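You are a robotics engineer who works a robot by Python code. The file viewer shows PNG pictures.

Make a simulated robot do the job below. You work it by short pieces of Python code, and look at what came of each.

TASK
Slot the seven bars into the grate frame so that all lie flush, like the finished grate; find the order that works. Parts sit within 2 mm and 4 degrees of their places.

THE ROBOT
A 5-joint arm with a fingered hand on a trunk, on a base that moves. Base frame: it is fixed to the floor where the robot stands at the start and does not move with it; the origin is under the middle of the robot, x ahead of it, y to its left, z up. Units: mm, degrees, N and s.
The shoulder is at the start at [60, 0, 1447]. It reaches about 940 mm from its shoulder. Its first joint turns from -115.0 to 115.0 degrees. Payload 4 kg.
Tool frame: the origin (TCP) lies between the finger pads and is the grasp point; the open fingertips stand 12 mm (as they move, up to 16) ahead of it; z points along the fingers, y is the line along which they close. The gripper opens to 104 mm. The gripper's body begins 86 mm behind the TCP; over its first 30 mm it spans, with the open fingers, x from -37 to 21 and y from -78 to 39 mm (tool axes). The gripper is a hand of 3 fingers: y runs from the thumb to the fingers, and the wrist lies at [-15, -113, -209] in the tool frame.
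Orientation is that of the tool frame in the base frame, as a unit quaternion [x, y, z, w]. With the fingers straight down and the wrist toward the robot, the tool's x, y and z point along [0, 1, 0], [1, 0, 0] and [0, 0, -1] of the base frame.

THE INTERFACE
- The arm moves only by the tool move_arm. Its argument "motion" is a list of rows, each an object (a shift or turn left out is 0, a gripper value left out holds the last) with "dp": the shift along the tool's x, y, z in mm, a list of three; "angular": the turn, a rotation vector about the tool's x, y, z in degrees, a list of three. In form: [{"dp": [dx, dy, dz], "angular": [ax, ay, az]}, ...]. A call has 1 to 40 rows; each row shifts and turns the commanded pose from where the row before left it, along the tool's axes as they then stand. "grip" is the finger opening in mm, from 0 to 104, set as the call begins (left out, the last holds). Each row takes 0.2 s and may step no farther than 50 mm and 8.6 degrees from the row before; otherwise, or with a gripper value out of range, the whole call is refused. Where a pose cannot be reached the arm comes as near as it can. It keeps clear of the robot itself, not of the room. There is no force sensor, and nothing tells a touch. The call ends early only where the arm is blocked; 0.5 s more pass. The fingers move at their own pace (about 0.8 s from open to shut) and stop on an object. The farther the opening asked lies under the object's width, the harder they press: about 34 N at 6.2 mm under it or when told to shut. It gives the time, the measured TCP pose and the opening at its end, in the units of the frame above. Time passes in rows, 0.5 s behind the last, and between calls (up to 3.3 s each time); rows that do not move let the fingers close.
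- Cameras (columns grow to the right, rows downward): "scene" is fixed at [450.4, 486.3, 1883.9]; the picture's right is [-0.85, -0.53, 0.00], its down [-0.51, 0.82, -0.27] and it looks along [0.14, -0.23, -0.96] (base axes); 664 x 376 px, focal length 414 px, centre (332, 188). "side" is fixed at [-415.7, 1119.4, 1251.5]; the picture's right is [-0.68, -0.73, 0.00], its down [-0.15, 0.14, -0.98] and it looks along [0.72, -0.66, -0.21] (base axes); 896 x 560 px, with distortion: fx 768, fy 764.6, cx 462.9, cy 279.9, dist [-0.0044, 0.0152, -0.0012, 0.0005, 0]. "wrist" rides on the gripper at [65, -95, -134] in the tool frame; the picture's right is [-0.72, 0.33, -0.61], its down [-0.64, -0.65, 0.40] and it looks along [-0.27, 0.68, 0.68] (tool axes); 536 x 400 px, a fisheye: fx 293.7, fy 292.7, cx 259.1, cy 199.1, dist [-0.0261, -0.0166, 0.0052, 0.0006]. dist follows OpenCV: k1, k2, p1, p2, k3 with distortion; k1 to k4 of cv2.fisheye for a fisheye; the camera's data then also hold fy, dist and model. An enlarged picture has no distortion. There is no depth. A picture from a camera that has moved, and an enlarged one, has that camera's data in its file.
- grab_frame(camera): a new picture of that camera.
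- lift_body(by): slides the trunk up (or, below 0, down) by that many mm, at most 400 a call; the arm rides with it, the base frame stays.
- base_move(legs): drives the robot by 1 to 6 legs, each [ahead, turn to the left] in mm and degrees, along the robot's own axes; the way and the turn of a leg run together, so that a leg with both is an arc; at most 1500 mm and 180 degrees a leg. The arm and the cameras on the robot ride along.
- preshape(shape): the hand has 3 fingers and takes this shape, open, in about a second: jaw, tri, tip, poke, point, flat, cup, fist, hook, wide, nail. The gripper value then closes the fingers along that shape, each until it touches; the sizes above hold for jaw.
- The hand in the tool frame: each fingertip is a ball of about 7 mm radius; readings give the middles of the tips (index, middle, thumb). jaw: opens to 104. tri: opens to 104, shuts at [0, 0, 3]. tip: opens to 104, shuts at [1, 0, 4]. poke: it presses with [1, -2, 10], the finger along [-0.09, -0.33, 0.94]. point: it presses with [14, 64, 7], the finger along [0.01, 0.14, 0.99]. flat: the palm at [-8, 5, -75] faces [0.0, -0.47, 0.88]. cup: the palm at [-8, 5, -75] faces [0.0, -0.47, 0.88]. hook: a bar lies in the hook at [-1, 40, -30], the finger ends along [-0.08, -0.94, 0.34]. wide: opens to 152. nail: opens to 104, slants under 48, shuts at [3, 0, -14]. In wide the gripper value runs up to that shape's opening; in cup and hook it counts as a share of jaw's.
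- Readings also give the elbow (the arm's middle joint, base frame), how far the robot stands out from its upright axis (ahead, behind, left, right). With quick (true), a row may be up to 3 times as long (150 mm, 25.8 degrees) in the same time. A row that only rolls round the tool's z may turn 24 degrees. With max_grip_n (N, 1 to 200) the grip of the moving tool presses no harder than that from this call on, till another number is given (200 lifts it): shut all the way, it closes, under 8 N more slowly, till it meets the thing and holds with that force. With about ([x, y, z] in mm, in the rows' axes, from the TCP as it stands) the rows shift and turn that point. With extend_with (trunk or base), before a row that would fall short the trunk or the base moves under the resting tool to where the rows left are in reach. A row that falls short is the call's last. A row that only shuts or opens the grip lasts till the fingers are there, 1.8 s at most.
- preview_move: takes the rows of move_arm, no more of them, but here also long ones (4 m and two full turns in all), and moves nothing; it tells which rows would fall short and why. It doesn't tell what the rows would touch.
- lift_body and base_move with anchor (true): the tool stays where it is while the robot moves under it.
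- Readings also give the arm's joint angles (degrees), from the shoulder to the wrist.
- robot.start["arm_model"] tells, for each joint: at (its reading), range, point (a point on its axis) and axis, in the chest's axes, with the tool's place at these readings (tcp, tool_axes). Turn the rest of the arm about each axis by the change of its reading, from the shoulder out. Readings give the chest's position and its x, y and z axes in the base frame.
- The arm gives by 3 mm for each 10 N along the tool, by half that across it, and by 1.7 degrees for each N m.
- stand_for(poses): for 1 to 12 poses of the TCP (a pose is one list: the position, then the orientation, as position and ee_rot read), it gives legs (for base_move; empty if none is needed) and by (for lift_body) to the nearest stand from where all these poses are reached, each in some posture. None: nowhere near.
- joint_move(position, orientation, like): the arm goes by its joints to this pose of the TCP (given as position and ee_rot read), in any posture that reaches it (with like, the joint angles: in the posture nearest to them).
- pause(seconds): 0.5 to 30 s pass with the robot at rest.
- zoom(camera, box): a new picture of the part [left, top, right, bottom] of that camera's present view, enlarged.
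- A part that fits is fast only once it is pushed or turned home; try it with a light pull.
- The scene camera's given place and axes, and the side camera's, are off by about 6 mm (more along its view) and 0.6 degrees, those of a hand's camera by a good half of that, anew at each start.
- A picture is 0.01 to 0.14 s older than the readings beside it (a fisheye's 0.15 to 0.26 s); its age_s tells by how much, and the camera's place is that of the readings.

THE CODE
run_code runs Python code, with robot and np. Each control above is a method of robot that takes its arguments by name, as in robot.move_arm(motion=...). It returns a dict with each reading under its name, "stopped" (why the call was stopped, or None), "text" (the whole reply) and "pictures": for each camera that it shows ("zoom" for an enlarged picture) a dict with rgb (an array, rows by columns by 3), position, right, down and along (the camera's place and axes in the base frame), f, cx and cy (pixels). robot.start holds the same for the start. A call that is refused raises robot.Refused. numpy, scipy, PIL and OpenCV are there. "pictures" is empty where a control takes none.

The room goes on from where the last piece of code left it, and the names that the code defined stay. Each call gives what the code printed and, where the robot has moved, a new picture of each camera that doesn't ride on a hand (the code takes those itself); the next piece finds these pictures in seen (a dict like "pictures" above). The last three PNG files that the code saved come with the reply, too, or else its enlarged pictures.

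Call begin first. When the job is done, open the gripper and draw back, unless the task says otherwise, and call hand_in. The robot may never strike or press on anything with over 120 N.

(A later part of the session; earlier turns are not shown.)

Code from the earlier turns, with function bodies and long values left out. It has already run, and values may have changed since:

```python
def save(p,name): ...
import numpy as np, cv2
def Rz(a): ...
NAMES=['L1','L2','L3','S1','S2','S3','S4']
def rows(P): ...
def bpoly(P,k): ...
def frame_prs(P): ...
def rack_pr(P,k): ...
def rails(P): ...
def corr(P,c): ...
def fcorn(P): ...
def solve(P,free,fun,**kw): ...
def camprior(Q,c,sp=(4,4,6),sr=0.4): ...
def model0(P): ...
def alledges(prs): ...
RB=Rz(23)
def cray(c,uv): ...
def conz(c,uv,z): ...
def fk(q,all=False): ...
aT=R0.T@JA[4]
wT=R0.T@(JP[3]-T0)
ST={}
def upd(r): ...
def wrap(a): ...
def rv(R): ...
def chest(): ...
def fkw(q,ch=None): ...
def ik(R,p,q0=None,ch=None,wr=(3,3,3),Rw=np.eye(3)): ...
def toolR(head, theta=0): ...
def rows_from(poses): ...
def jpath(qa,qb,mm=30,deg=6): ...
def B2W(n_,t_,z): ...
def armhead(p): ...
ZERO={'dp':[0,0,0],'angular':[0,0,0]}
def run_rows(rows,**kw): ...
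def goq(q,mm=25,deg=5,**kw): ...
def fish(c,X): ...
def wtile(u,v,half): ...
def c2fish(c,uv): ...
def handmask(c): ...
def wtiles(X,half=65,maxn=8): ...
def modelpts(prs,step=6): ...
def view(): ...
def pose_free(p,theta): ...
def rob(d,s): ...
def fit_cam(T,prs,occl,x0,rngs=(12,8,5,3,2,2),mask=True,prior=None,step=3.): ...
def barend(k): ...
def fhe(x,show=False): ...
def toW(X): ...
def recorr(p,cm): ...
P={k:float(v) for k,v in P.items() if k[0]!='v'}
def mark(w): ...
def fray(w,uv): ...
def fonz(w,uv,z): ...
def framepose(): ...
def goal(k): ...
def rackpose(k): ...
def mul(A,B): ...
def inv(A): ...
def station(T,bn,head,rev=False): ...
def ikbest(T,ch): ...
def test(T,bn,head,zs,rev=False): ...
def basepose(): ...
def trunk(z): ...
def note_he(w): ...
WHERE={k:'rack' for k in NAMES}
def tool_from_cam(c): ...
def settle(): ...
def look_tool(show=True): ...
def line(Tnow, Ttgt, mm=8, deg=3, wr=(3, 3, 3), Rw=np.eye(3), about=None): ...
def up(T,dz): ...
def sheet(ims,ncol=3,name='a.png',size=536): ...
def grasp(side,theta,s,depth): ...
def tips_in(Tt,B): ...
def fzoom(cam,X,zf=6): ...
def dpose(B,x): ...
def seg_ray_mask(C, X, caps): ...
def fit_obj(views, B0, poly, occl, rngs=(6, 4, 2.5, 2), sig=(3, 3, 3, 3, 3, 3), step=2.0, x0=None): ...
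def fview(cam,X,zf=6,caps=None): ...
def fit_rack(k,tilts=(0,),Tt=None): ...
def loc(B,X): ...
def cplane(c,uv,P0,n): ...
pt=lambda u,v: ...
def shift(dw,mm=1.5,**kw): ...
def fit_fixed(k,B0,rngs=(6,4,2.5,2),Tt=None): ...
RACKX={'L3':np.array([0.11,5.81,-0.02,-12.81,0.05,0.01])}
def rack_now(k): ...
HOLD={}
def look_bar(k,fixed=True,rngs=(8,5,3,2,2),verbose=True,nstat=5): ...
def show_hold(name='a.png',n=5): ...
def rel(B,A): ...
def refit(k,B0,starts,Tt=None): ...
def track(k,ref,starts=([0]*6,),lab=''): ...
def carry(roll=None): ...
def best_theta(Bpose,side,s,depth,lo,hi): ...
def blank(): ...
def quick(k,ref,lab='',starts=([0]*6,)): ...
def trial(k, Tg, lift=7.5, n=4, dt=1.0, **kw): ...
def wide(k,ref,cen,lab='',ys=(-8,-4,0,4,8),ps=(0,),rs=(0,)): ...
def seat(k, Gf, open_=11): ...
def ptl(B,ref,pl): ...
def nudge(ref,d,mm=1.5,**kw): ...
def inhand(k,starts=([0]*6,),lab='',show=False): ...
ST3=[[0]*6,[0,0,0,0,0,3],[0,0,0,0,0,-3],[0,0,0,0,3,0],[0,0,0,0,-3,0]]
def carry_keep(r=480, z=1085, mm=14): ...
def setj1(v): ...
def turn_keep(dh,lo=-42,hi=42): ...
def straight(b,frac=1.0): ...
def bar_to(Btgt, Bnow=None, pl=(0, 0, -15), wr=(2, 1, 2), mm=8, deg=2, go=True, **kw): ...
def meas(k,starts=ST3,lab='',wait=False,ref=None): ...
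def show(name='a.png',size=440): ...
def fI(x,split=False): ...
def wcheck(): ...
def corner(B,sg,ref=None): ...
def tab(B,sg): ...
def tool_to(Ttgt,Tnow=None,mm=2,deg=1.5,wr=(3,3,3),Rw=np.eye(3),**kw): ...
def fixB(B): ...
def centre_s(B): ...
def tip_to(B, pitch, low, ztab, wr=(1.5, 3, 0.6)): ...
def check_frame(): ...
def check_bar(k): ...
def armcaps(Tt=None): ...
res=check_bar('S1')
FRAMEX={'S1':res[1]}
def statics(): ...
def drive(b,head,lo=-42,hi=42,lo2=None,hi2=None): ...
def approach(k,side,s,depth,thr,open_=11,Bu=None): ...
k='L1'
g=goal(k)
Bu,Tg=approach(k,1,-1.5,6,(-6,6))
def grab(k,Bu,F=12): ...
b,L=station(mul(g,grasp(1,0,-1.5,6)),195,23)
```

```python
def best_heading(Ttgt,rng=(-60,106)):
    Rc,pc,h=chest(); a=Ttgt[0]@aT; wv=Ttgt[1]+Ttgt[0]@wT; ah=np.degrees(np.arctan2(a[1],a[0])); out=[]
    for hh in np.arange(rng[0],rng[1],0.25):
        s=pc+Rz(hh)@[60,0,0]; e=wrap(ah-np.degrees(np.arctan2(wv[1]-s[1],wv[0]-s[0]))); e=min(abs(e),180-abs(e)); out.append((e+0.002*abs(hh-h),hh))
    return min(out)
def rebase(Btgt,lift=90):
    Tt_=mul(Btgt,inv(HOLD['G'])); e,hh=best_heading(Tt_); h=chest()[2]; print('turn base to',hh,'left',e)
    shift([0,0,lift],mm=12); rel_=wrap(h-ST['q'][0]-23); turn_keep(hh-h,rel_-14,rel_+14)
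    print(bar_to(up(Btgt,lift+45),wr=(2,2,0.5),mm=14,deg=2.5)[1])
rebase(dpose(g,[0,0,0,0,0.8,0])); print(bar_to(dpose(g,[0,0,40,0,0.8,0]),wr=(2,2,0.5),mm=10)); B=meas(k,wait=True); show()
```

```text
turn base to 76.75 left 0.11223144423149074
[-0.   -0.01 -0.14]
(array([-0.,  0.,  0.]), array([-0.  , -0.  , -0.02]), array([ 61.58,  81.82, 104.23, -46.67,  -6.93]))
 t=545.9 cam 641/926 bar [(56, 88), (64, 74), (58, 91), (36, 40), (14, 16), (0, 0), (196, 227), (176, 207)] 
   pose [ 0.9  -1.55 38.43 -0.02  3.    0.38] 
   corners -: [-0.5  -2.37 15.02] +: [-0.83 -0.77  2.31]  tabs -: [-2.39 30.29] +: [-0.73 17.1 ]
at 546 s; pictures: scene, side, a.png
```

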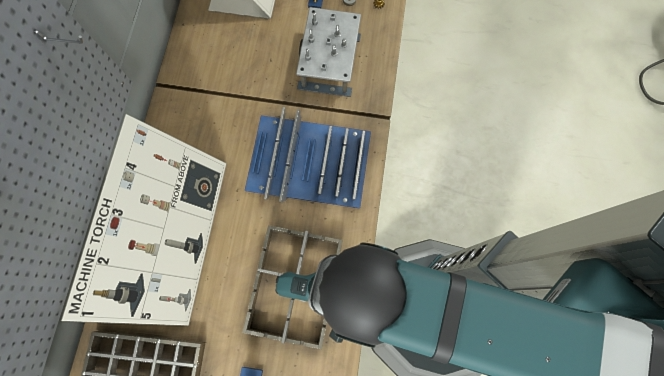

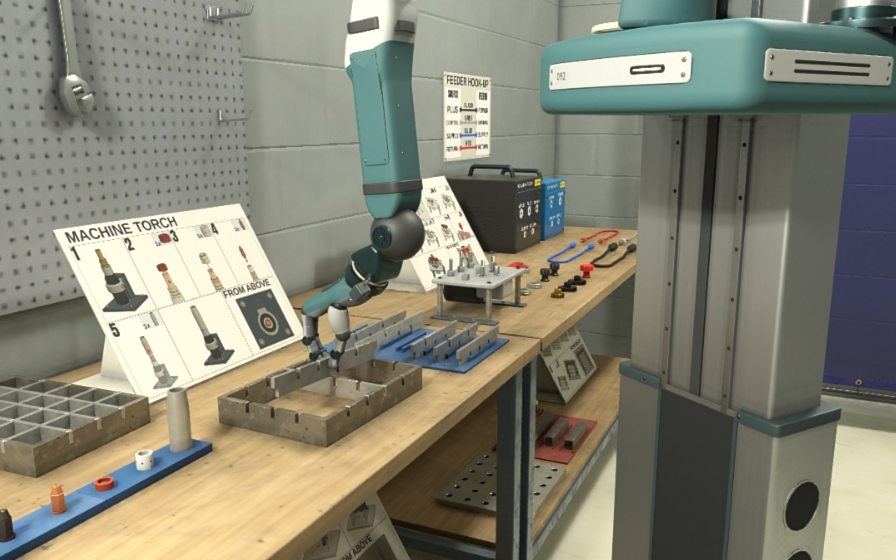

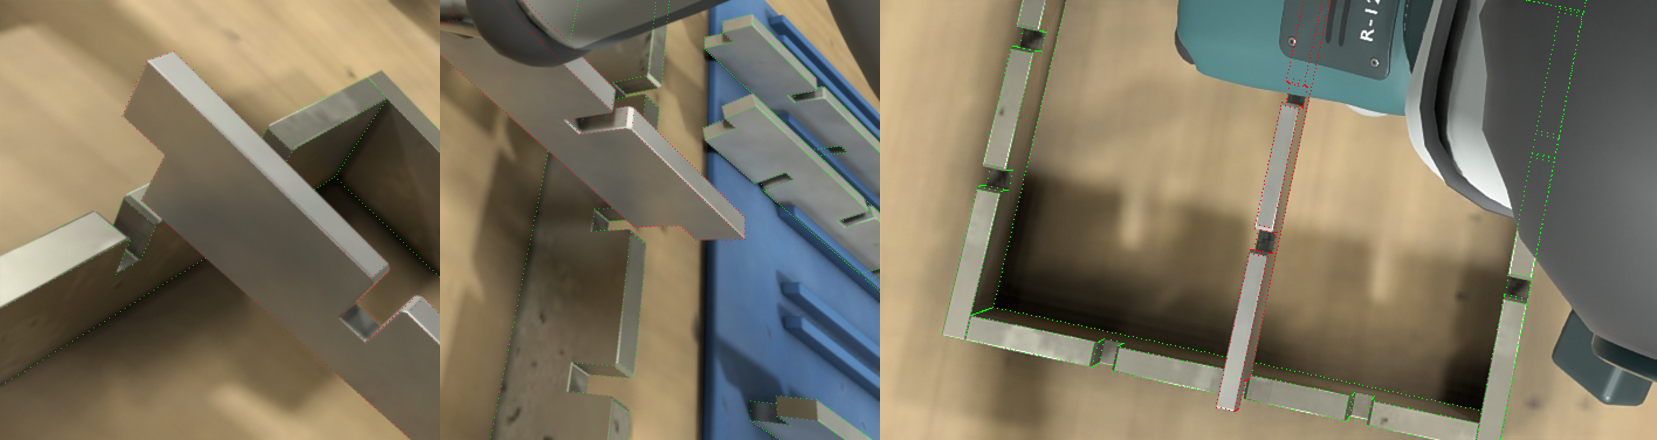

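```python
def step_in(B,dz,aim='auto',ds=None,mm=1.5,starts=ST3):
    k=HOLD['k']; g=goal(k); r_=rel(B,g); low=1 if r_[4]>0 else -1; a,b_=tab(B,low),tab(B,-low)
    if aim=='auto': aim='low' if a[2]>-1.0 else 'high'
    dy={'low':-a[1],'high':-b_[1]*0.52,'mid':-(a[1]+b_[1])/2,'none':0}[aim]
    ds=-centre_s(B) if ds is None else ds
    print('  -> ds %.2f dy %.2f dz %.2f (%s)'%(ds,dy,dz,aim))
    Tn=(ST['R'],ST['p']); rows_=line(Tn,(Tn[0],Tn[1]+g[0]@[ds,dy,0]),mm=2)[0] if np.hypot(ds,dy)>0.15 else []
    n_=int(np.ceil(abs(dz)/mm))
    if n_: rows_+=([ZERO] if rows_ else [])+[{'dp':[float(v) for v in ST['R'].T@[0,0,dz/n_]],'angular':[0,0,0]}]*n_
    run_rows(rows_ or [ZERO]); return meas(k,wait=True,starts=starts)
def centre_s(B):
    # lengthwise offset of the lower half, judged about where it meets the walls
    k=HOLD['k']; g=goal(k); z=rel(B,g)[2]; d=-29.8+np.clip(29.8-z,0,15)*0.5
    return ptl(B,g,[0,0,d])[0]
B=step_in(B,-7,'mid'); B=step_in(B,-6,'mid'); show()
```

```text
-> ds 0.66 dy 1.56 dz -7.00 (mid)
 t=548.3 cam 596/863 bar [(61, 86), (67, 74), (59, 85), (38, 40), (24, 34), (0, 0), (192, 226), (176, 204)] 
   pose [ 0.87 -0.3  32.05  0.21  1.27 -2.31] 
   corners -: [0.34 4.72 4.95] +: [ 0.08 -5.07 -0.44]  tabs -: [ 4.85 20.1 ] +: [-5.32 14.5 ]
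  -> ds -0.21 dy 0.24 dz -6.00 (mid)
 t=550.3 cam 573/806 bar [(64, 75), (45, 79), (53, 91), (26, 31), (0, 0), (184, 219), (164, 197)] 
   pose [ 0.85  0.63 26.99 -0.15  1.25 -1.53] 
   corners -: [ 0.27  3.82 -0.16] +: [ 0.12 -2.69 -5.45]  tabs -: [ 3.98 14.99] +: [-2.78  9.49]
at 550 s; pictures: scene, side, a.png
```

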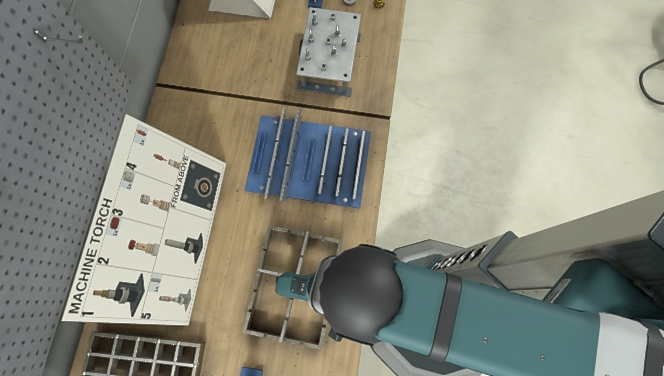

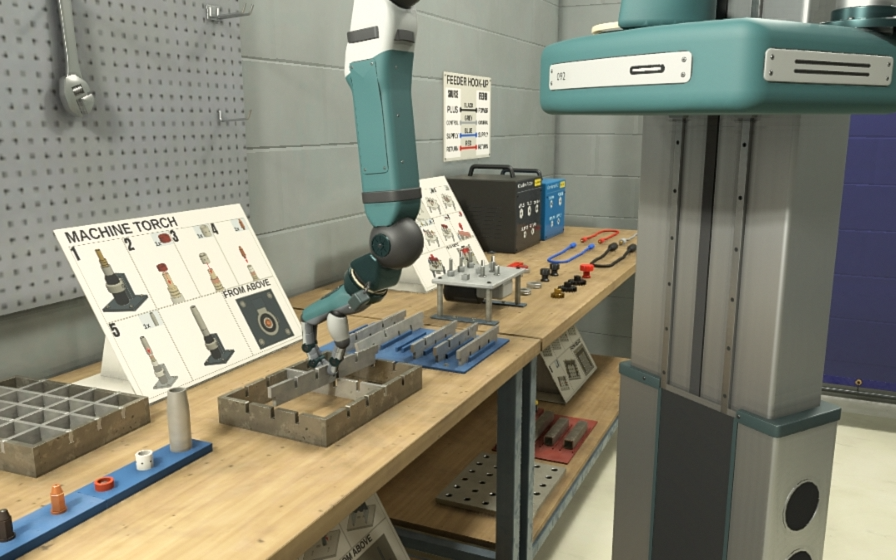

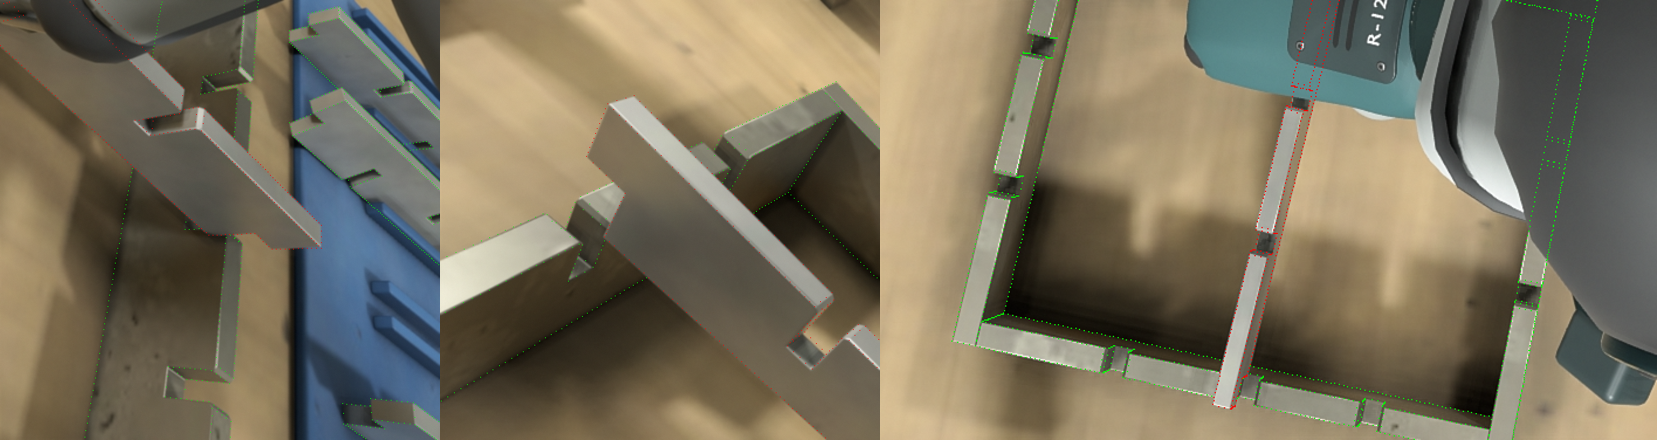

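```python
B=step_in(B,-7.5,'low'); 
low=1; a=tab(B,low); B=step_in(B,-(a[2]+2.5),'low'); show()
```

```text
-> ds -0.22 dy 2.78 dz -7.50 (low)
 t=552.6 cam 541/781 bar [(66, 75), (49, 78), (57, 92), (34, 39), (3, 3), (176, 200), (164, 190)] 
   pose [ 0.82  3.72 18.89 -0.49  1.27 -1.54] 
   corners -: [ 0.23  6.75 -8.22] +: [  0.09   0.2  -13.58]  tabs -: [7.   6.92] +: [0.2  1.37]
  -> ds -0.28 dy -0.20 dz -3.87 (low)
 t=554.6 cam 541/796 bar [(21, 68), (28, 53), (33, 70), (31, 40), (4, 5), (180, 195), (168, 183)] 
   pose [ 0.93  3.74 15.39 -0.6   1.44 -1.47] 
   corners -: [  0.25   6.58 -11.36] +: [  0.09   0.3  -17.44]  tabs -: [6.85 3.8 ] +: [ 0.33 -2.51]
at 555 s; pictures: scene, side, a.png
```

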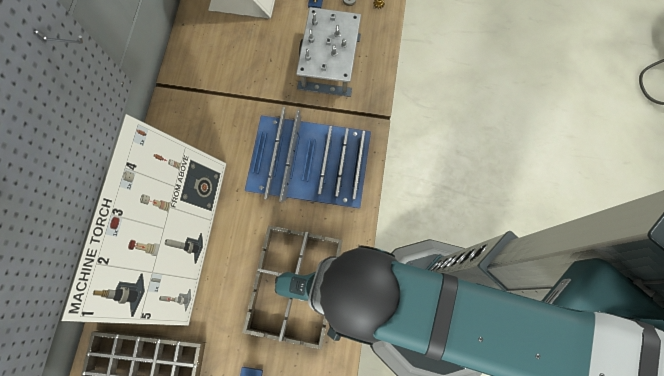

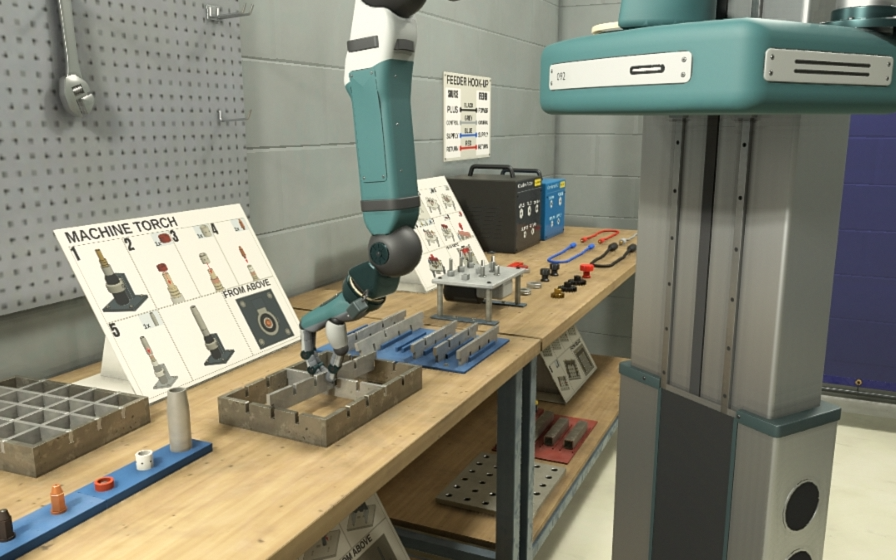

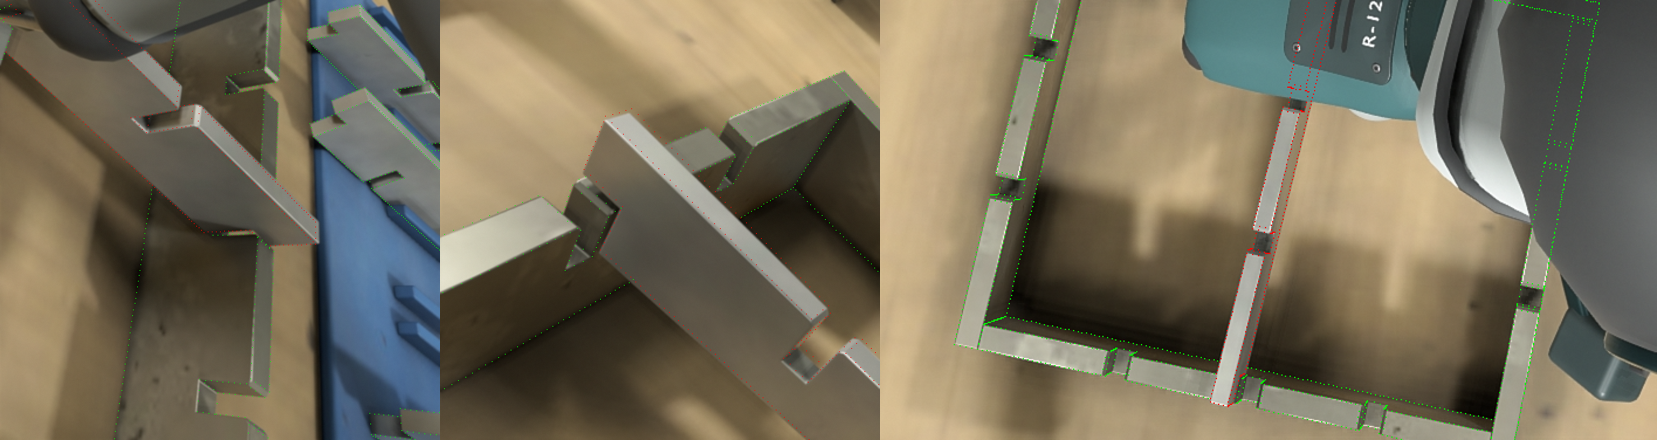

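```python
B=step_in(B,0,'high',starts=[[0,0,0,0,0,1.5]]+ST3)
for it in range(3):
    r_=rel(B,g); low=1 if r_[4]>0 else -1; b_=tab(B,-low)
    if abs(b_[1])<0.8: break
    B=step_in(B,0,'high')
B=step_in(B,-6,'high',mm=1.0); show()
```

```text
-> ds -0.36 dy -3.56 dz 0.00 (high)
 t=555.7 cam 565/828 bar [(59, 71), (53, 81), (66, 93), (33, 47), (32, 34), (4, 4), (169, 194), (151, 180)] 
   pose [ 0.48  0.46 14.98 -0.78  1.44 -0.21] 
   corners -: [ -0.23   0.52 -11.76] +: [ -0.31  -0.41 -17.86]  tabs -: [0.74 3.4 ] +: [-0.22 -2.93]
  -> ds 0.08 dy -0.39 dz -6.00 (high)
 t=558.2 cam 503/714 bar [(52, 66), (64, 86), (61, 91), (20, 23), (4, 5), (165, 190), (151, 171)] 
   pose [ 0.94 -0.59  9.15 -0.1   2.65  0.17] 
   corners -: [ -0.31  -0.99 -15.01] +: [ -0.57  -0.29 -26.23]  tabs -: [-0.98  0.24] +: [ -0.25 -11.41]
at 558 s; pictures: scene, side, a.png
```

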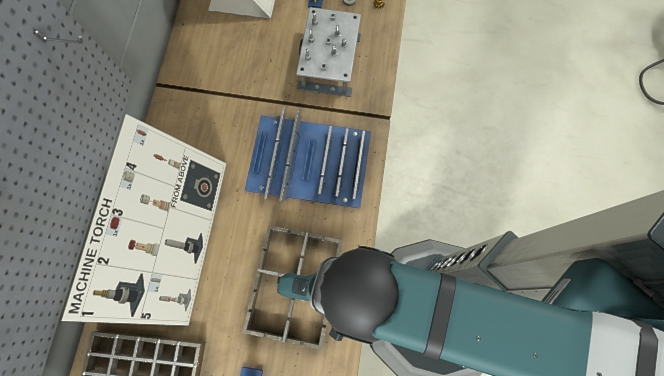

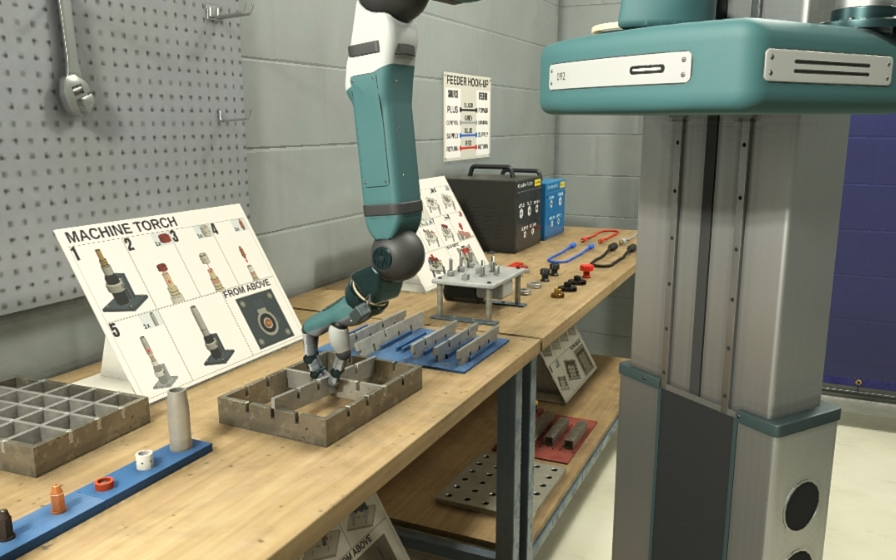

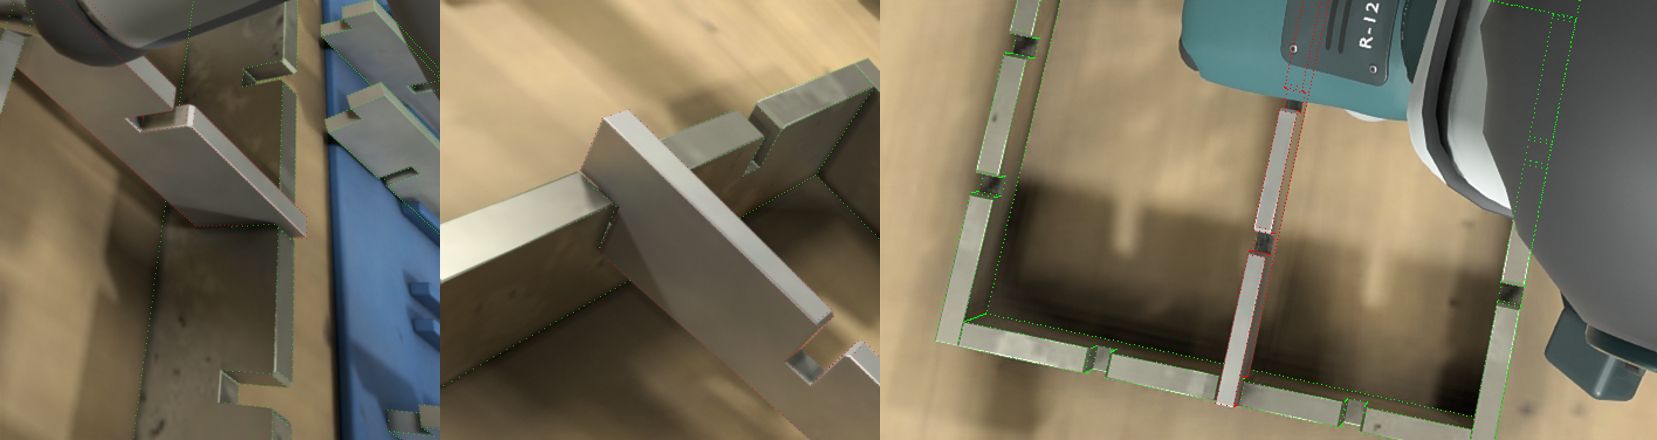

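```python
B=step_in(B,-3.5,'high',ds=0.2,mm=1.0,starts=[[0,0,0,0,-1,0]]+ST3)
if max(tab(B,-1)[2],tab(B,1)[2])<-1.3:
    r_=rel(B,g); B=step_in(B,-r_[2],'mid',ds=-r_[0]*0.6,mm=1.2,starts=[[0,0,0,0,-r_[4],0]]+ST3)
print(tips_in(HOLD['Tt'],B)); show()
```

```text
-> ds 0.20 dy 0.51 dz -3.50 (high)
 t=560.2 cam 526/739 bar [(47, 69), (52, 64), (59, 90), (17, 21), (5, 7), (151, 177), (143, 161)] 
   pose [ 0.78 -0.35  4.54  0.66  2.02 -0.06] 
   corners -: [ -0.2    0.09 -20.96] +: [ -0.35  -0.12 -29.53]  tabs -: [-0.08 -5.76] +: [ -0.29 -14.65]
  -> ds -0.47 dy 0.18 dz -4.54 (mid)
 t=562.1 cam 542/745 bar [(50, 71), (48, 64), (65, 95), (25, 32), (7, 8), (152, 172), (147, 161)] 
   pose [ 0.28 -0.24  1.    0.22  0.49 -0.05] 
   corners -: [  0.03  -0.03 -27.76] +: [  0.02  -0.22 -29.84]  tabs -: [ -0.09 -12.67] +: [ -0.28 -14.83]
[[-9.84  6.88 -8.22]
 [ 6.72  6.58 -7.03]
 [-0.71 -7.71 -7.15]]
at 562 s; pictures: scene, side, a.png
```

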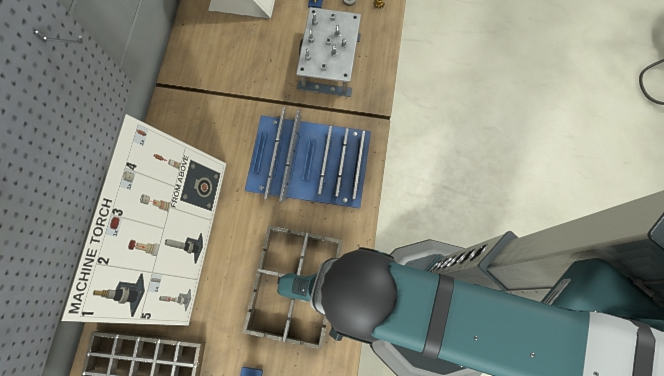

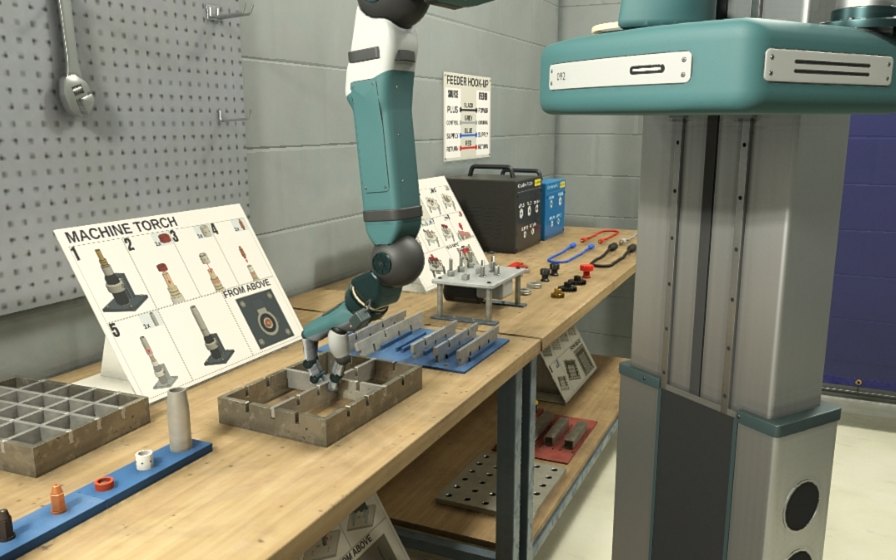

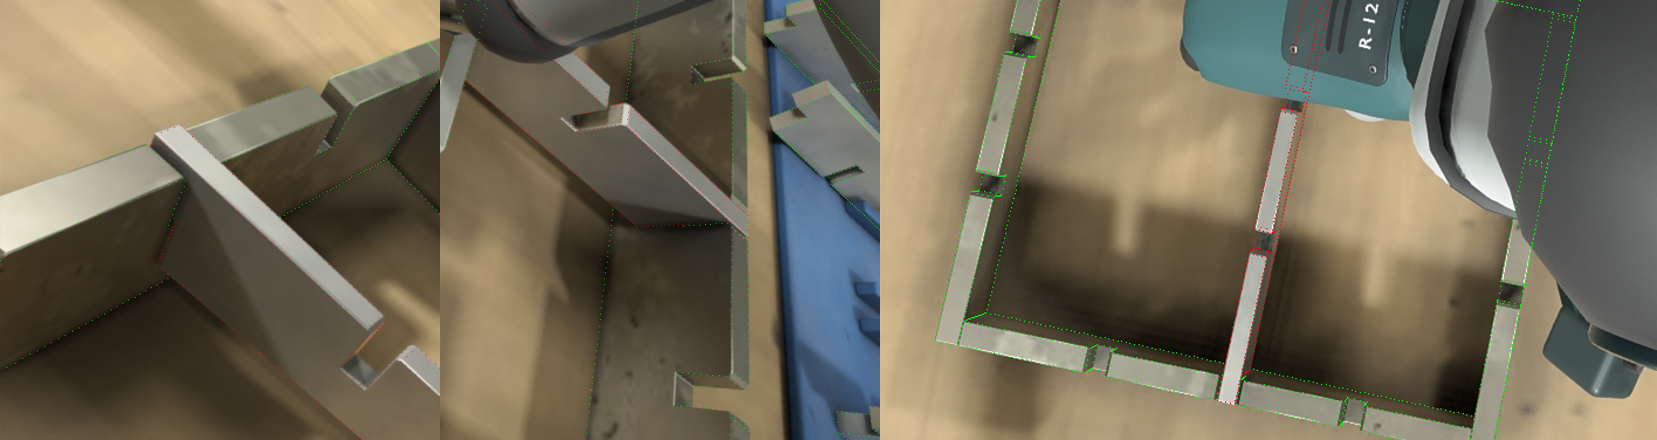

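```python
def finish(k,extra=1.0):
    g=goal(k); nudge(g,[0,0,-extra],mm=1); run_rows([ZERO]*2,grip=11); settle(); nudge(g,[0,0,25],mm=3); WHERE[k]='frame'; nudge(g,[0,0,85],mm=15)
def check_all():
    settle(); check_frame()
    for j in NAMES:
        if WHERE[j]=='frame': FRAMEX[j]=check_bar(j)[1]
finish('L1',1.3); carry_keep(r=450,z=1060)
k='S3'; g=goal(k)
b,L=station(mul(rackpose(k),grasp(-1,-27,-3.5,4.3)),195,23); drive(b,23,-42,42,-5,42)
check_all(); save(fzoom('side',framepose()[1],zf=4),'a.png')
```

```text
base [ 196.15 -350.72    0.  ] heading 113.15
base [ 196.24 -351.3     0.  ] want [ 195.   -344.99    0.  ] heading 21.85
frame moved [-0.05  0.    0.  ] [533, 526, 916]
L1 vs goal [-0.   -0.19 -0.14  0.53 -0.   -0.03] [(222, 257), (210, 245), (132, 153), (104, 119)]
S1 vs goal [-0.38  0.37 -0.15 -1.38 -0.    0.01] [(205, 235), (189, 216), (198, 230), (201, 233)]
at 587 s; pictures: scene, side, a.png
```

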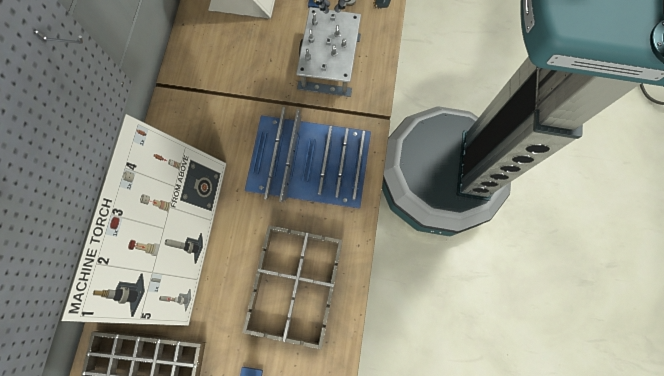

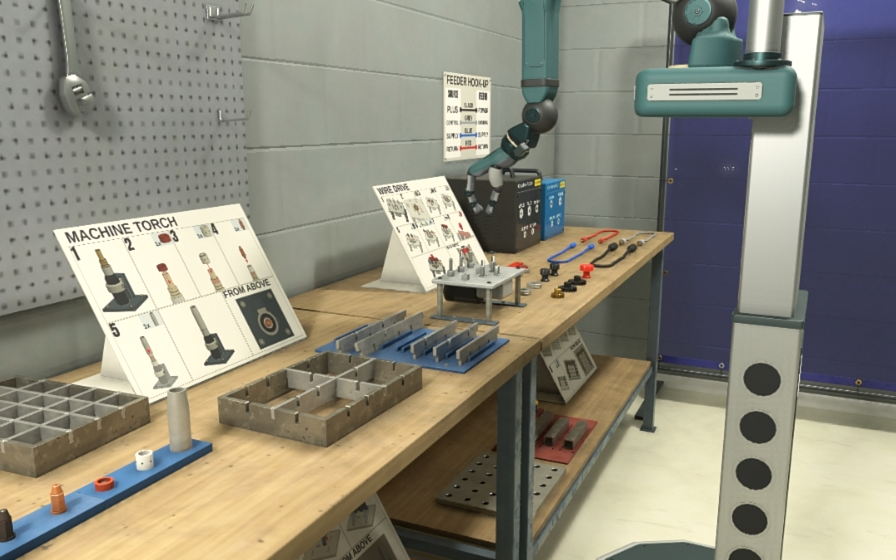

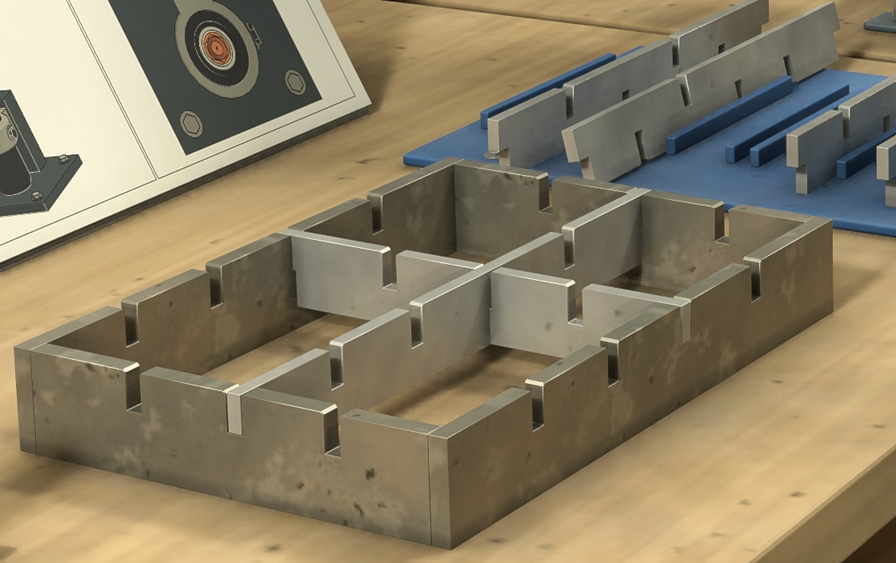

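```python
Bu,Tg=approach(k,-1,-3.5,3.9,(-35,-20),open_=10); settle()
for j in ('S2','S4'): fit_rack(j,(0,))
save(fzoom('side',ST['p']),'a.png')
```

```text
theta -28.0 [-32.89  75.13 116.01 -56.28  41.45] [-0.01 -0.01 -0.01]
inl 1317 1825 vision-reading: dp(bench) [-0.05 -0.69 -1.2 ] dr [-0.09 -0.12 -0.05]
inl 1481 2044 vision-reading: dp(bench) [-0.15 -0.83 -0.32] dr [-0.09 -0.15  0.01]
tips before last step [[6.0, -13.0, -2.6], [-8.6, -13.3, -9.3], [-1.8, 12.3, -5.6]]
S2 [ 0.43  0.02 -0.03  3.8   0.04  0.03] [(101, 125), (132, 159), (45, 45)]
S4 [-0.06  0.07  0.06 -0.49  0.08  0.03] [(184, 196), (175, 175), (62, 62)]
at 597 s; pictures: scene, side, a.png
```

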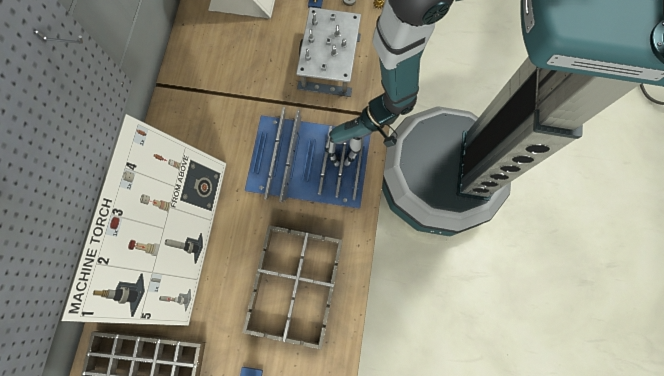

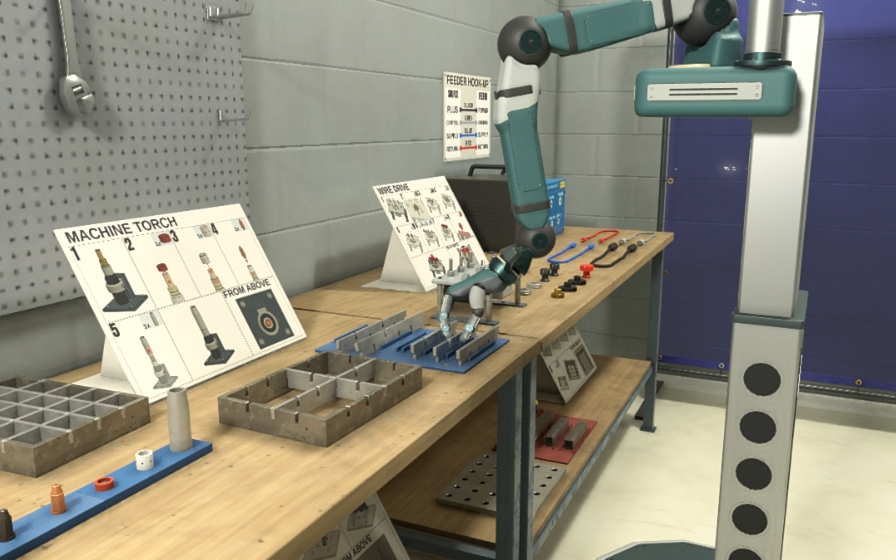

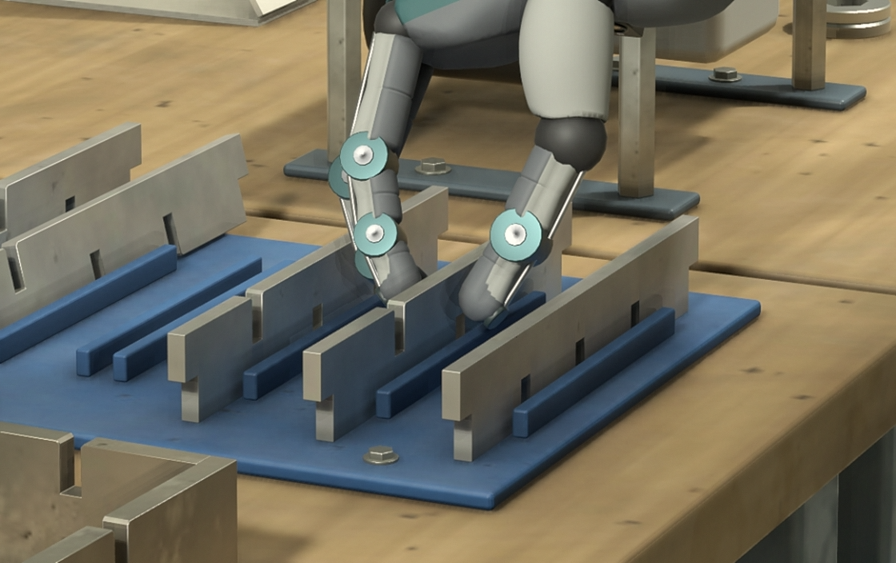

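```python
B=grab(k,Bu,11); upd(robot.pause(seconds=3)); B=quick(k,rackpose(k)); inhand(k,ST3); save(HOLD['V'][0][0],'a.png')
```

```text
closed t=598.7 [ 0.08 -3.5   0.28  6.73 -0.04  0.03] [120, 123] [[8.9, 8.3, 4.4], [-9.0, 8.6, 5.4], [0.0, -7.3, 2.9]] 1.7
lifted t=600.0 [-0.94 -1.02  5.97  2.58 -1.54  0.43] [131, 118] [[7.9, 8.5, 3.9], [-7.9, 8.4, 4.5], [-0.1, -8.0, 2.7]] 1.4
 t=602.5 [-0.66 -1.04  6.33  2.74 -1.53  0.48] [128, 118] [[7.9, 8.5, 3.9], [-7.9, 8.4, 4.5], [-0.1, -8.0, 2.7]] 1.4
[[5.2, -9.0, -1.8], [-8.7, -9.2, -9.3], [-2.3, 7.4, -5.0]]
 t=605.5 [-0.72 -1.06  6.31  2.7  -1.55  0.49] [125, 119] [[7.9, 8.5, 3.9], [-7.9, 8.4, 4.5], [-0.1, -8.0, 2.7]] 1.4
 t=605.5 change [-0.47 -0.36  1.26  0.29  0.28 -0.1 ] [(89, 108), (38, 40)] tips [[5.8, -8.7, -3.1], [-8.1, -8.8, -10.7], [-1.8, 7.8, -6.4]]
at 605 s; pictures: scene, side, a.png
```

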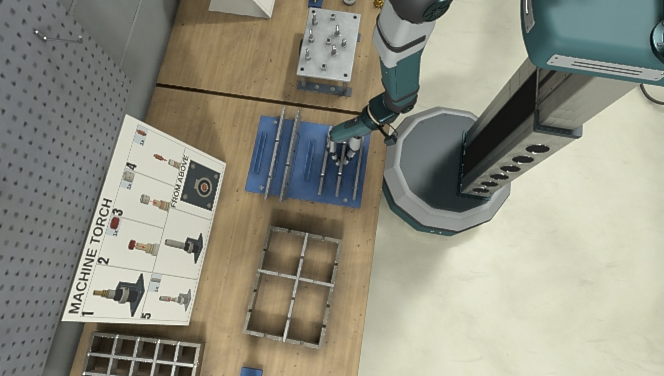

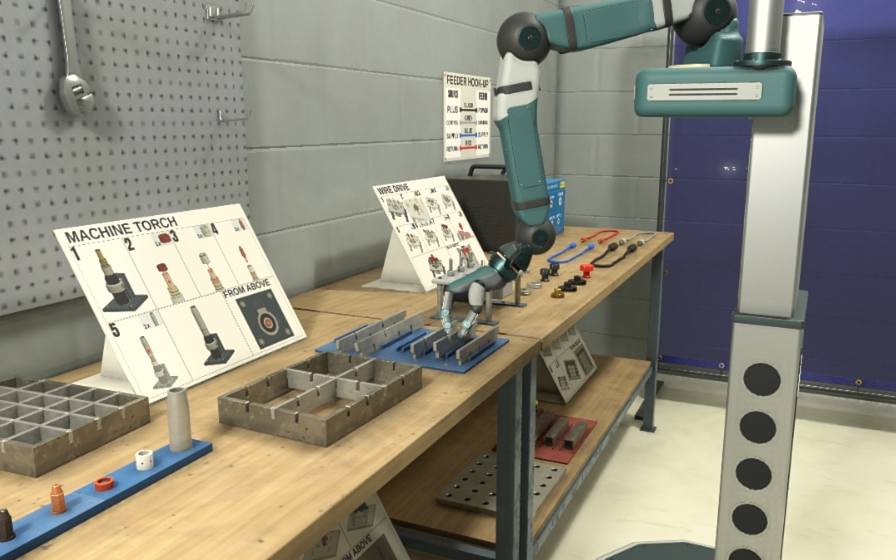

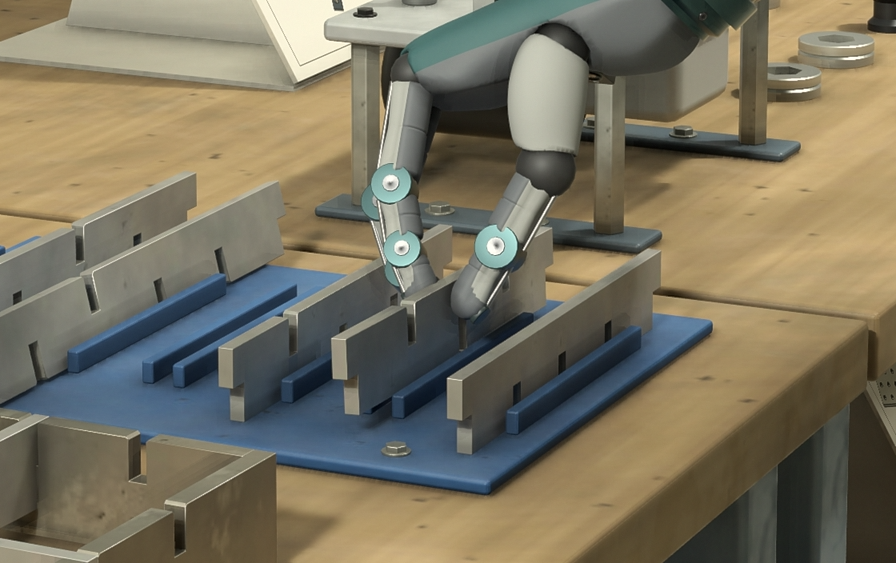

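```python
ref=rackpose(k); nudge(ref,[0.5,0.8,-6.2],mm=1.5); run_rows([ZERO]*2,grip=7); settle()
B=wide(k,ref,dpose(ref,[0,0,0,0,0,0]),'rack',ys=(0,),rs=(0,5)); RACKX[k]=rel(B,ref); WHERE[k]='rack'; Bu=dpose(ref,[RACKX[k][0],0,0,0,0,0])
Tg=mul(Bu,(toolR(-90,-28),np.array([-5.0,0.0,-4.7])))
for it in range(2):
    Tt,w,T,x=look_tool(); print(rel(Tt,Bu)[:3],tips_in(Tt,Bu).round(1).tolist())
    if np.linalg.norm(Tt[1]-Tg[1])<0.4: break
    tool_to(Tg,Tt,mm=1.5)
B=grab(k,Bu,11); inhand(k,ST3); save(HOLD['V'][0][0],'a.png')
```

```text
rack t=608.3 [-0.03  1.05  0.07 -0.61 -0.07  0.01] [117, 134] [[8.5, 10.2, 4.0], [-8.4, 11.3, 4.0], [-0.2, -10.3, 3.1]] 6.0
inl 1462 2046 vision-reading: dp(bench) [-0.82  0.43  0.01] dr [-0.04 -0.08 -0.1 ]
[-2.93  0.29 -3.65] [[6.5, -9.9, -3.2], [-8.5, -11.0, -11.1], [-1.7, 10.6, -6.5]]
inl 1184 1752 vision-reading: dp(bench) [-0.75  0.7  -0.17] dr [ 0.18 -0.08 -0.06]
[-4.95 -0.33 -4.13] [[4.4, -10.5, -3.7], [-10.2, -10.1, -11.4], [-3.7, 10.0, -7.0]]
closed t=611.9 [-0.69  0.44  0.13  0.56 -0.04 -0.  ] [116, 109] [[7.7, 7.9, 4.2], [-8.3, 8.2, 4.5], [-0.4, -8.3, 2.3]] 0.9
lifted t=613.1 [-0.93  0.82  4.08 -0.59  0.76  0.25] [122, 131] [[8.6, 7.2, 3.8], [-9.5, 8.3, 3.7], [-0.4, -8.3, 2.3]] 0.8
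 t=615.6 [-1.14  1.13  3.91 -0.62  0.53 -0.01] [124, 125] [[7.5, 8.0, 3.6], [-9.5, 8.3, 3.7], [-0.4, -8.3, 2.3]] 0.5
[[4.3, -8.5, -3.0], [-10.7, -8.7, -11.2], [-3.3, 7.8, -5.4]]
 t=615.6 change [ 1.16  0.32  0.34 -0.26  0.74  0.04] [(82, 91), (38, 39)] tips [[3.2, -8.8, -3.4], [-11.7, -9.0, -11.7], [-4.4, 7.5, -5.8]]
at 616 s; pictures: scene, side, a.png
```

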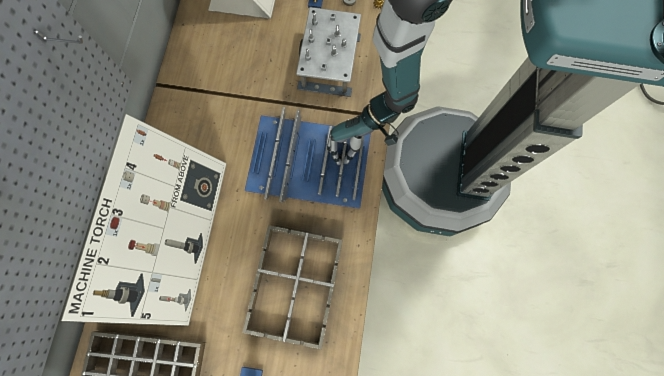

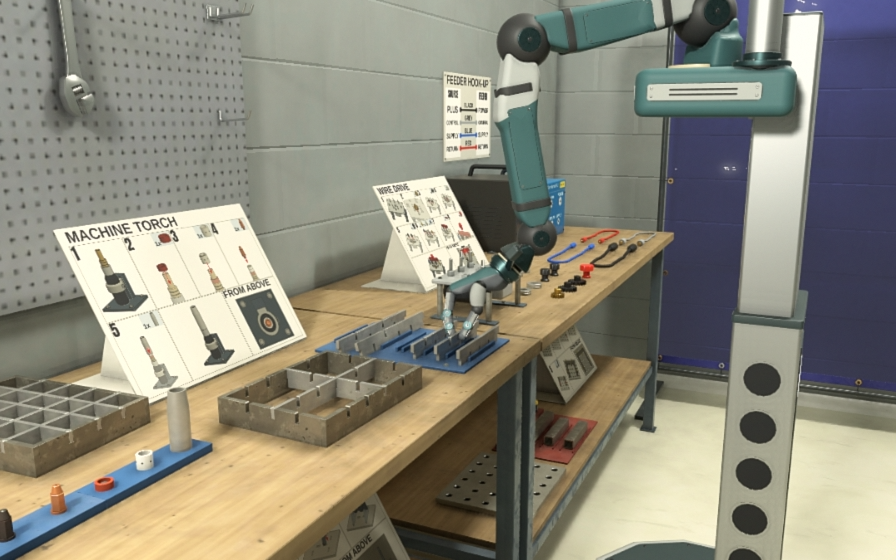

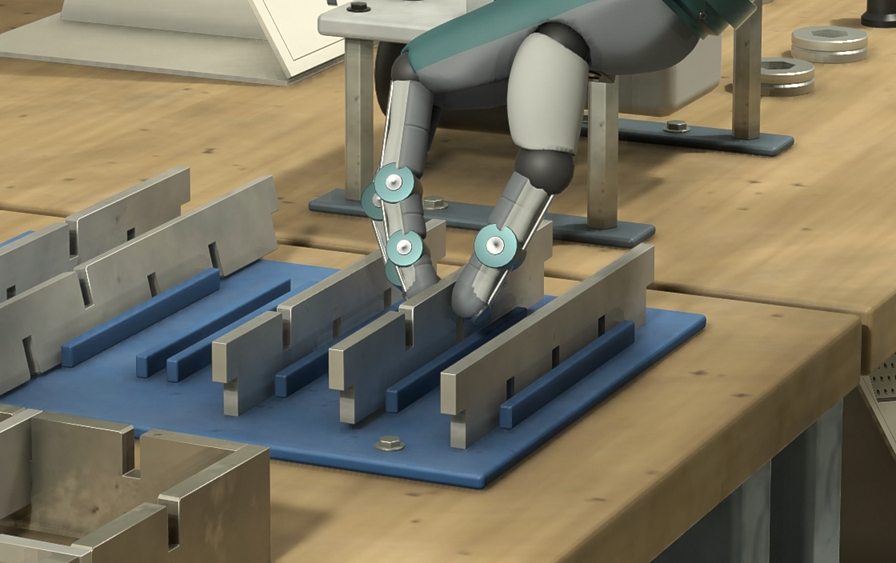

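```python
st=[[0]*6,[0,0,0,0,2,0],[0,0,0,0,-2,0],[0,0,0,0,0,2],[0,0,0,0,0,-2]]
nudge(ref,[0,0,10],mm=2.5); settle(); B=quick(k,ref,'up',st)
e=ptl(B,ref,[0,0,-29.8]); nudge(ref,[0,5.9-e[1],0],mm=2); settle(); B=quick(k,ref,'over',st); print(ptl(B,ref,[-55,0,-29.8]),ptl(B,ref,[55,0,-29.8]))
save(HOLD['V'][0][0],'a.png')
```

```text
up t=617.4 [-0.33  0.75 14.19  1.77 -0.3   2.  ] [160, 109] [[7.5, 8.0, 3.6], [-9.1, 7.9, 5.0], [-1.4, -8.0, 3.1]] 0.0
over t=618.9 [-0.47  5.16 13.94  0.78  0.92  2.68] [156, 141] [[7.5, 8.0, 3.6], [-7.7, 8.1, 3.1], [-1.4, -8.0, 3.1]] 0.5
[-55.89   2.97 -14.99] [ 53.97   8.14 -16.72]
at 619 s; pictures: scene, side, a.png
```

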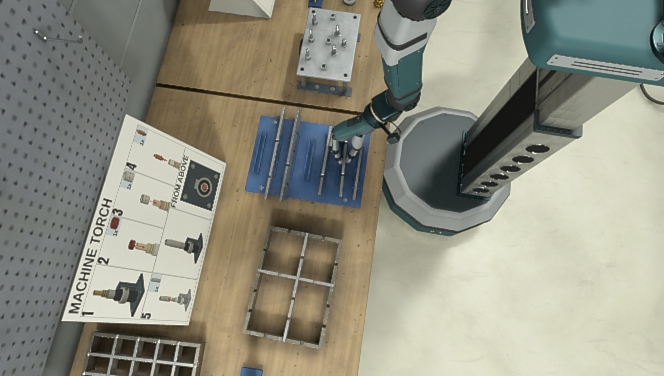

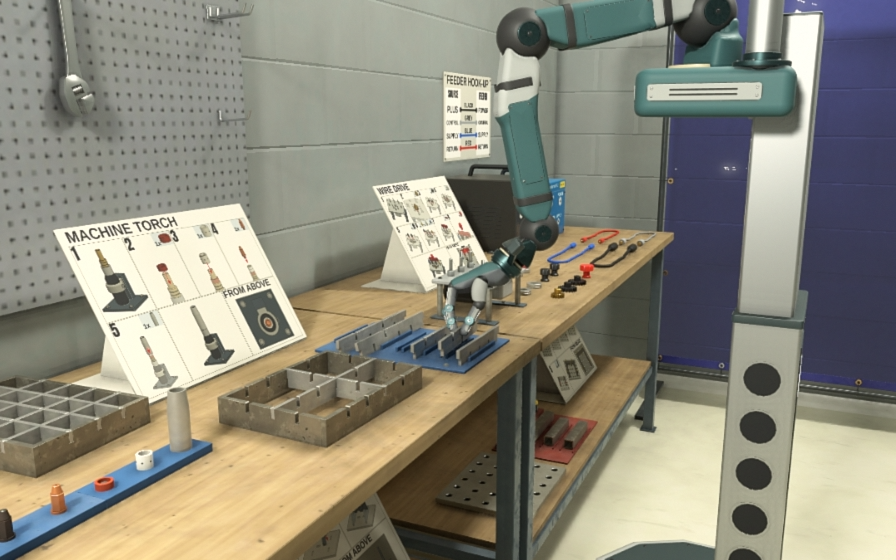

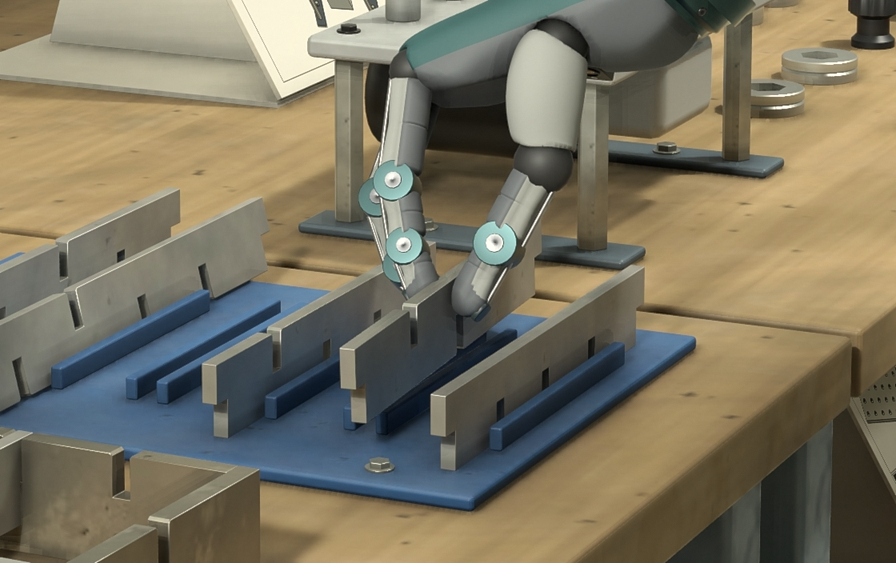

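```python
nudge(ref,[0,0.3,-5.2],mm=1.5); settle(); B=quick(k,ref,'down',st); inhand(k,ST3)
run_rows([ZERO]*2,grip=6.5); fixB(B); nudge(ref,[0.8,0,-2.6],mm=1.3); fixB(B); run_rows([ZERO]*4,grip=0,max_grip_n=11); B=quick(k,ref,'closed',st)
nudge(ref,[0,0,6],mm=2); settle(); B=quick(k,ref,'lifted',st); inhand(k,ST3); save(HOLD['V'][0][0],'a.png')
```

```text
down t=620.5 [-0.5   5.33  9.6   0.78  0.47  2.91] [157, 141] [[8.2, 6.7, 4.3], [-7.7, 8.1, 3.1], [-1.4, -8.0, 3.1]] 0.5
 t=620.5 change [ 0.98 -0.25  0.49  0.48  0.22 -0.04] [(96, 111), (37, 37)] tips [[3.9, -7.6, -3.0], [-10.7, -8.4, -9.6], [-4.4, 7.5, -6.8]]
closed t=623.6 [-0.63  5.12  9.08  1.12 -0.1   4.35] [128, 140] [[9.3, 8.3, 4.3], [-9.2, 8.9, 4.4], [0.2, -8.0, 3.3]] 0.3
lifted t=625.1 [-0.41  5.15 13.82  1.1  -1.1   4.4 ] [153, 143] [[9.3, 8.3, 4.3], [-9.2, 8.9, 4.4], [0.2, -8.0, 3.3]] 0.2
 t=625.1 change [ 0.81 -0.97 -0.46  0.35  0.23 -0.11] [(95, 107), (35, 35)] tips [[5.0, -9.0, -4.5], [-11.4, -8.6, -13.0], [-2.3, 7.8, -8.2]]
at 625 s; pictures: scene, side, a.png
```

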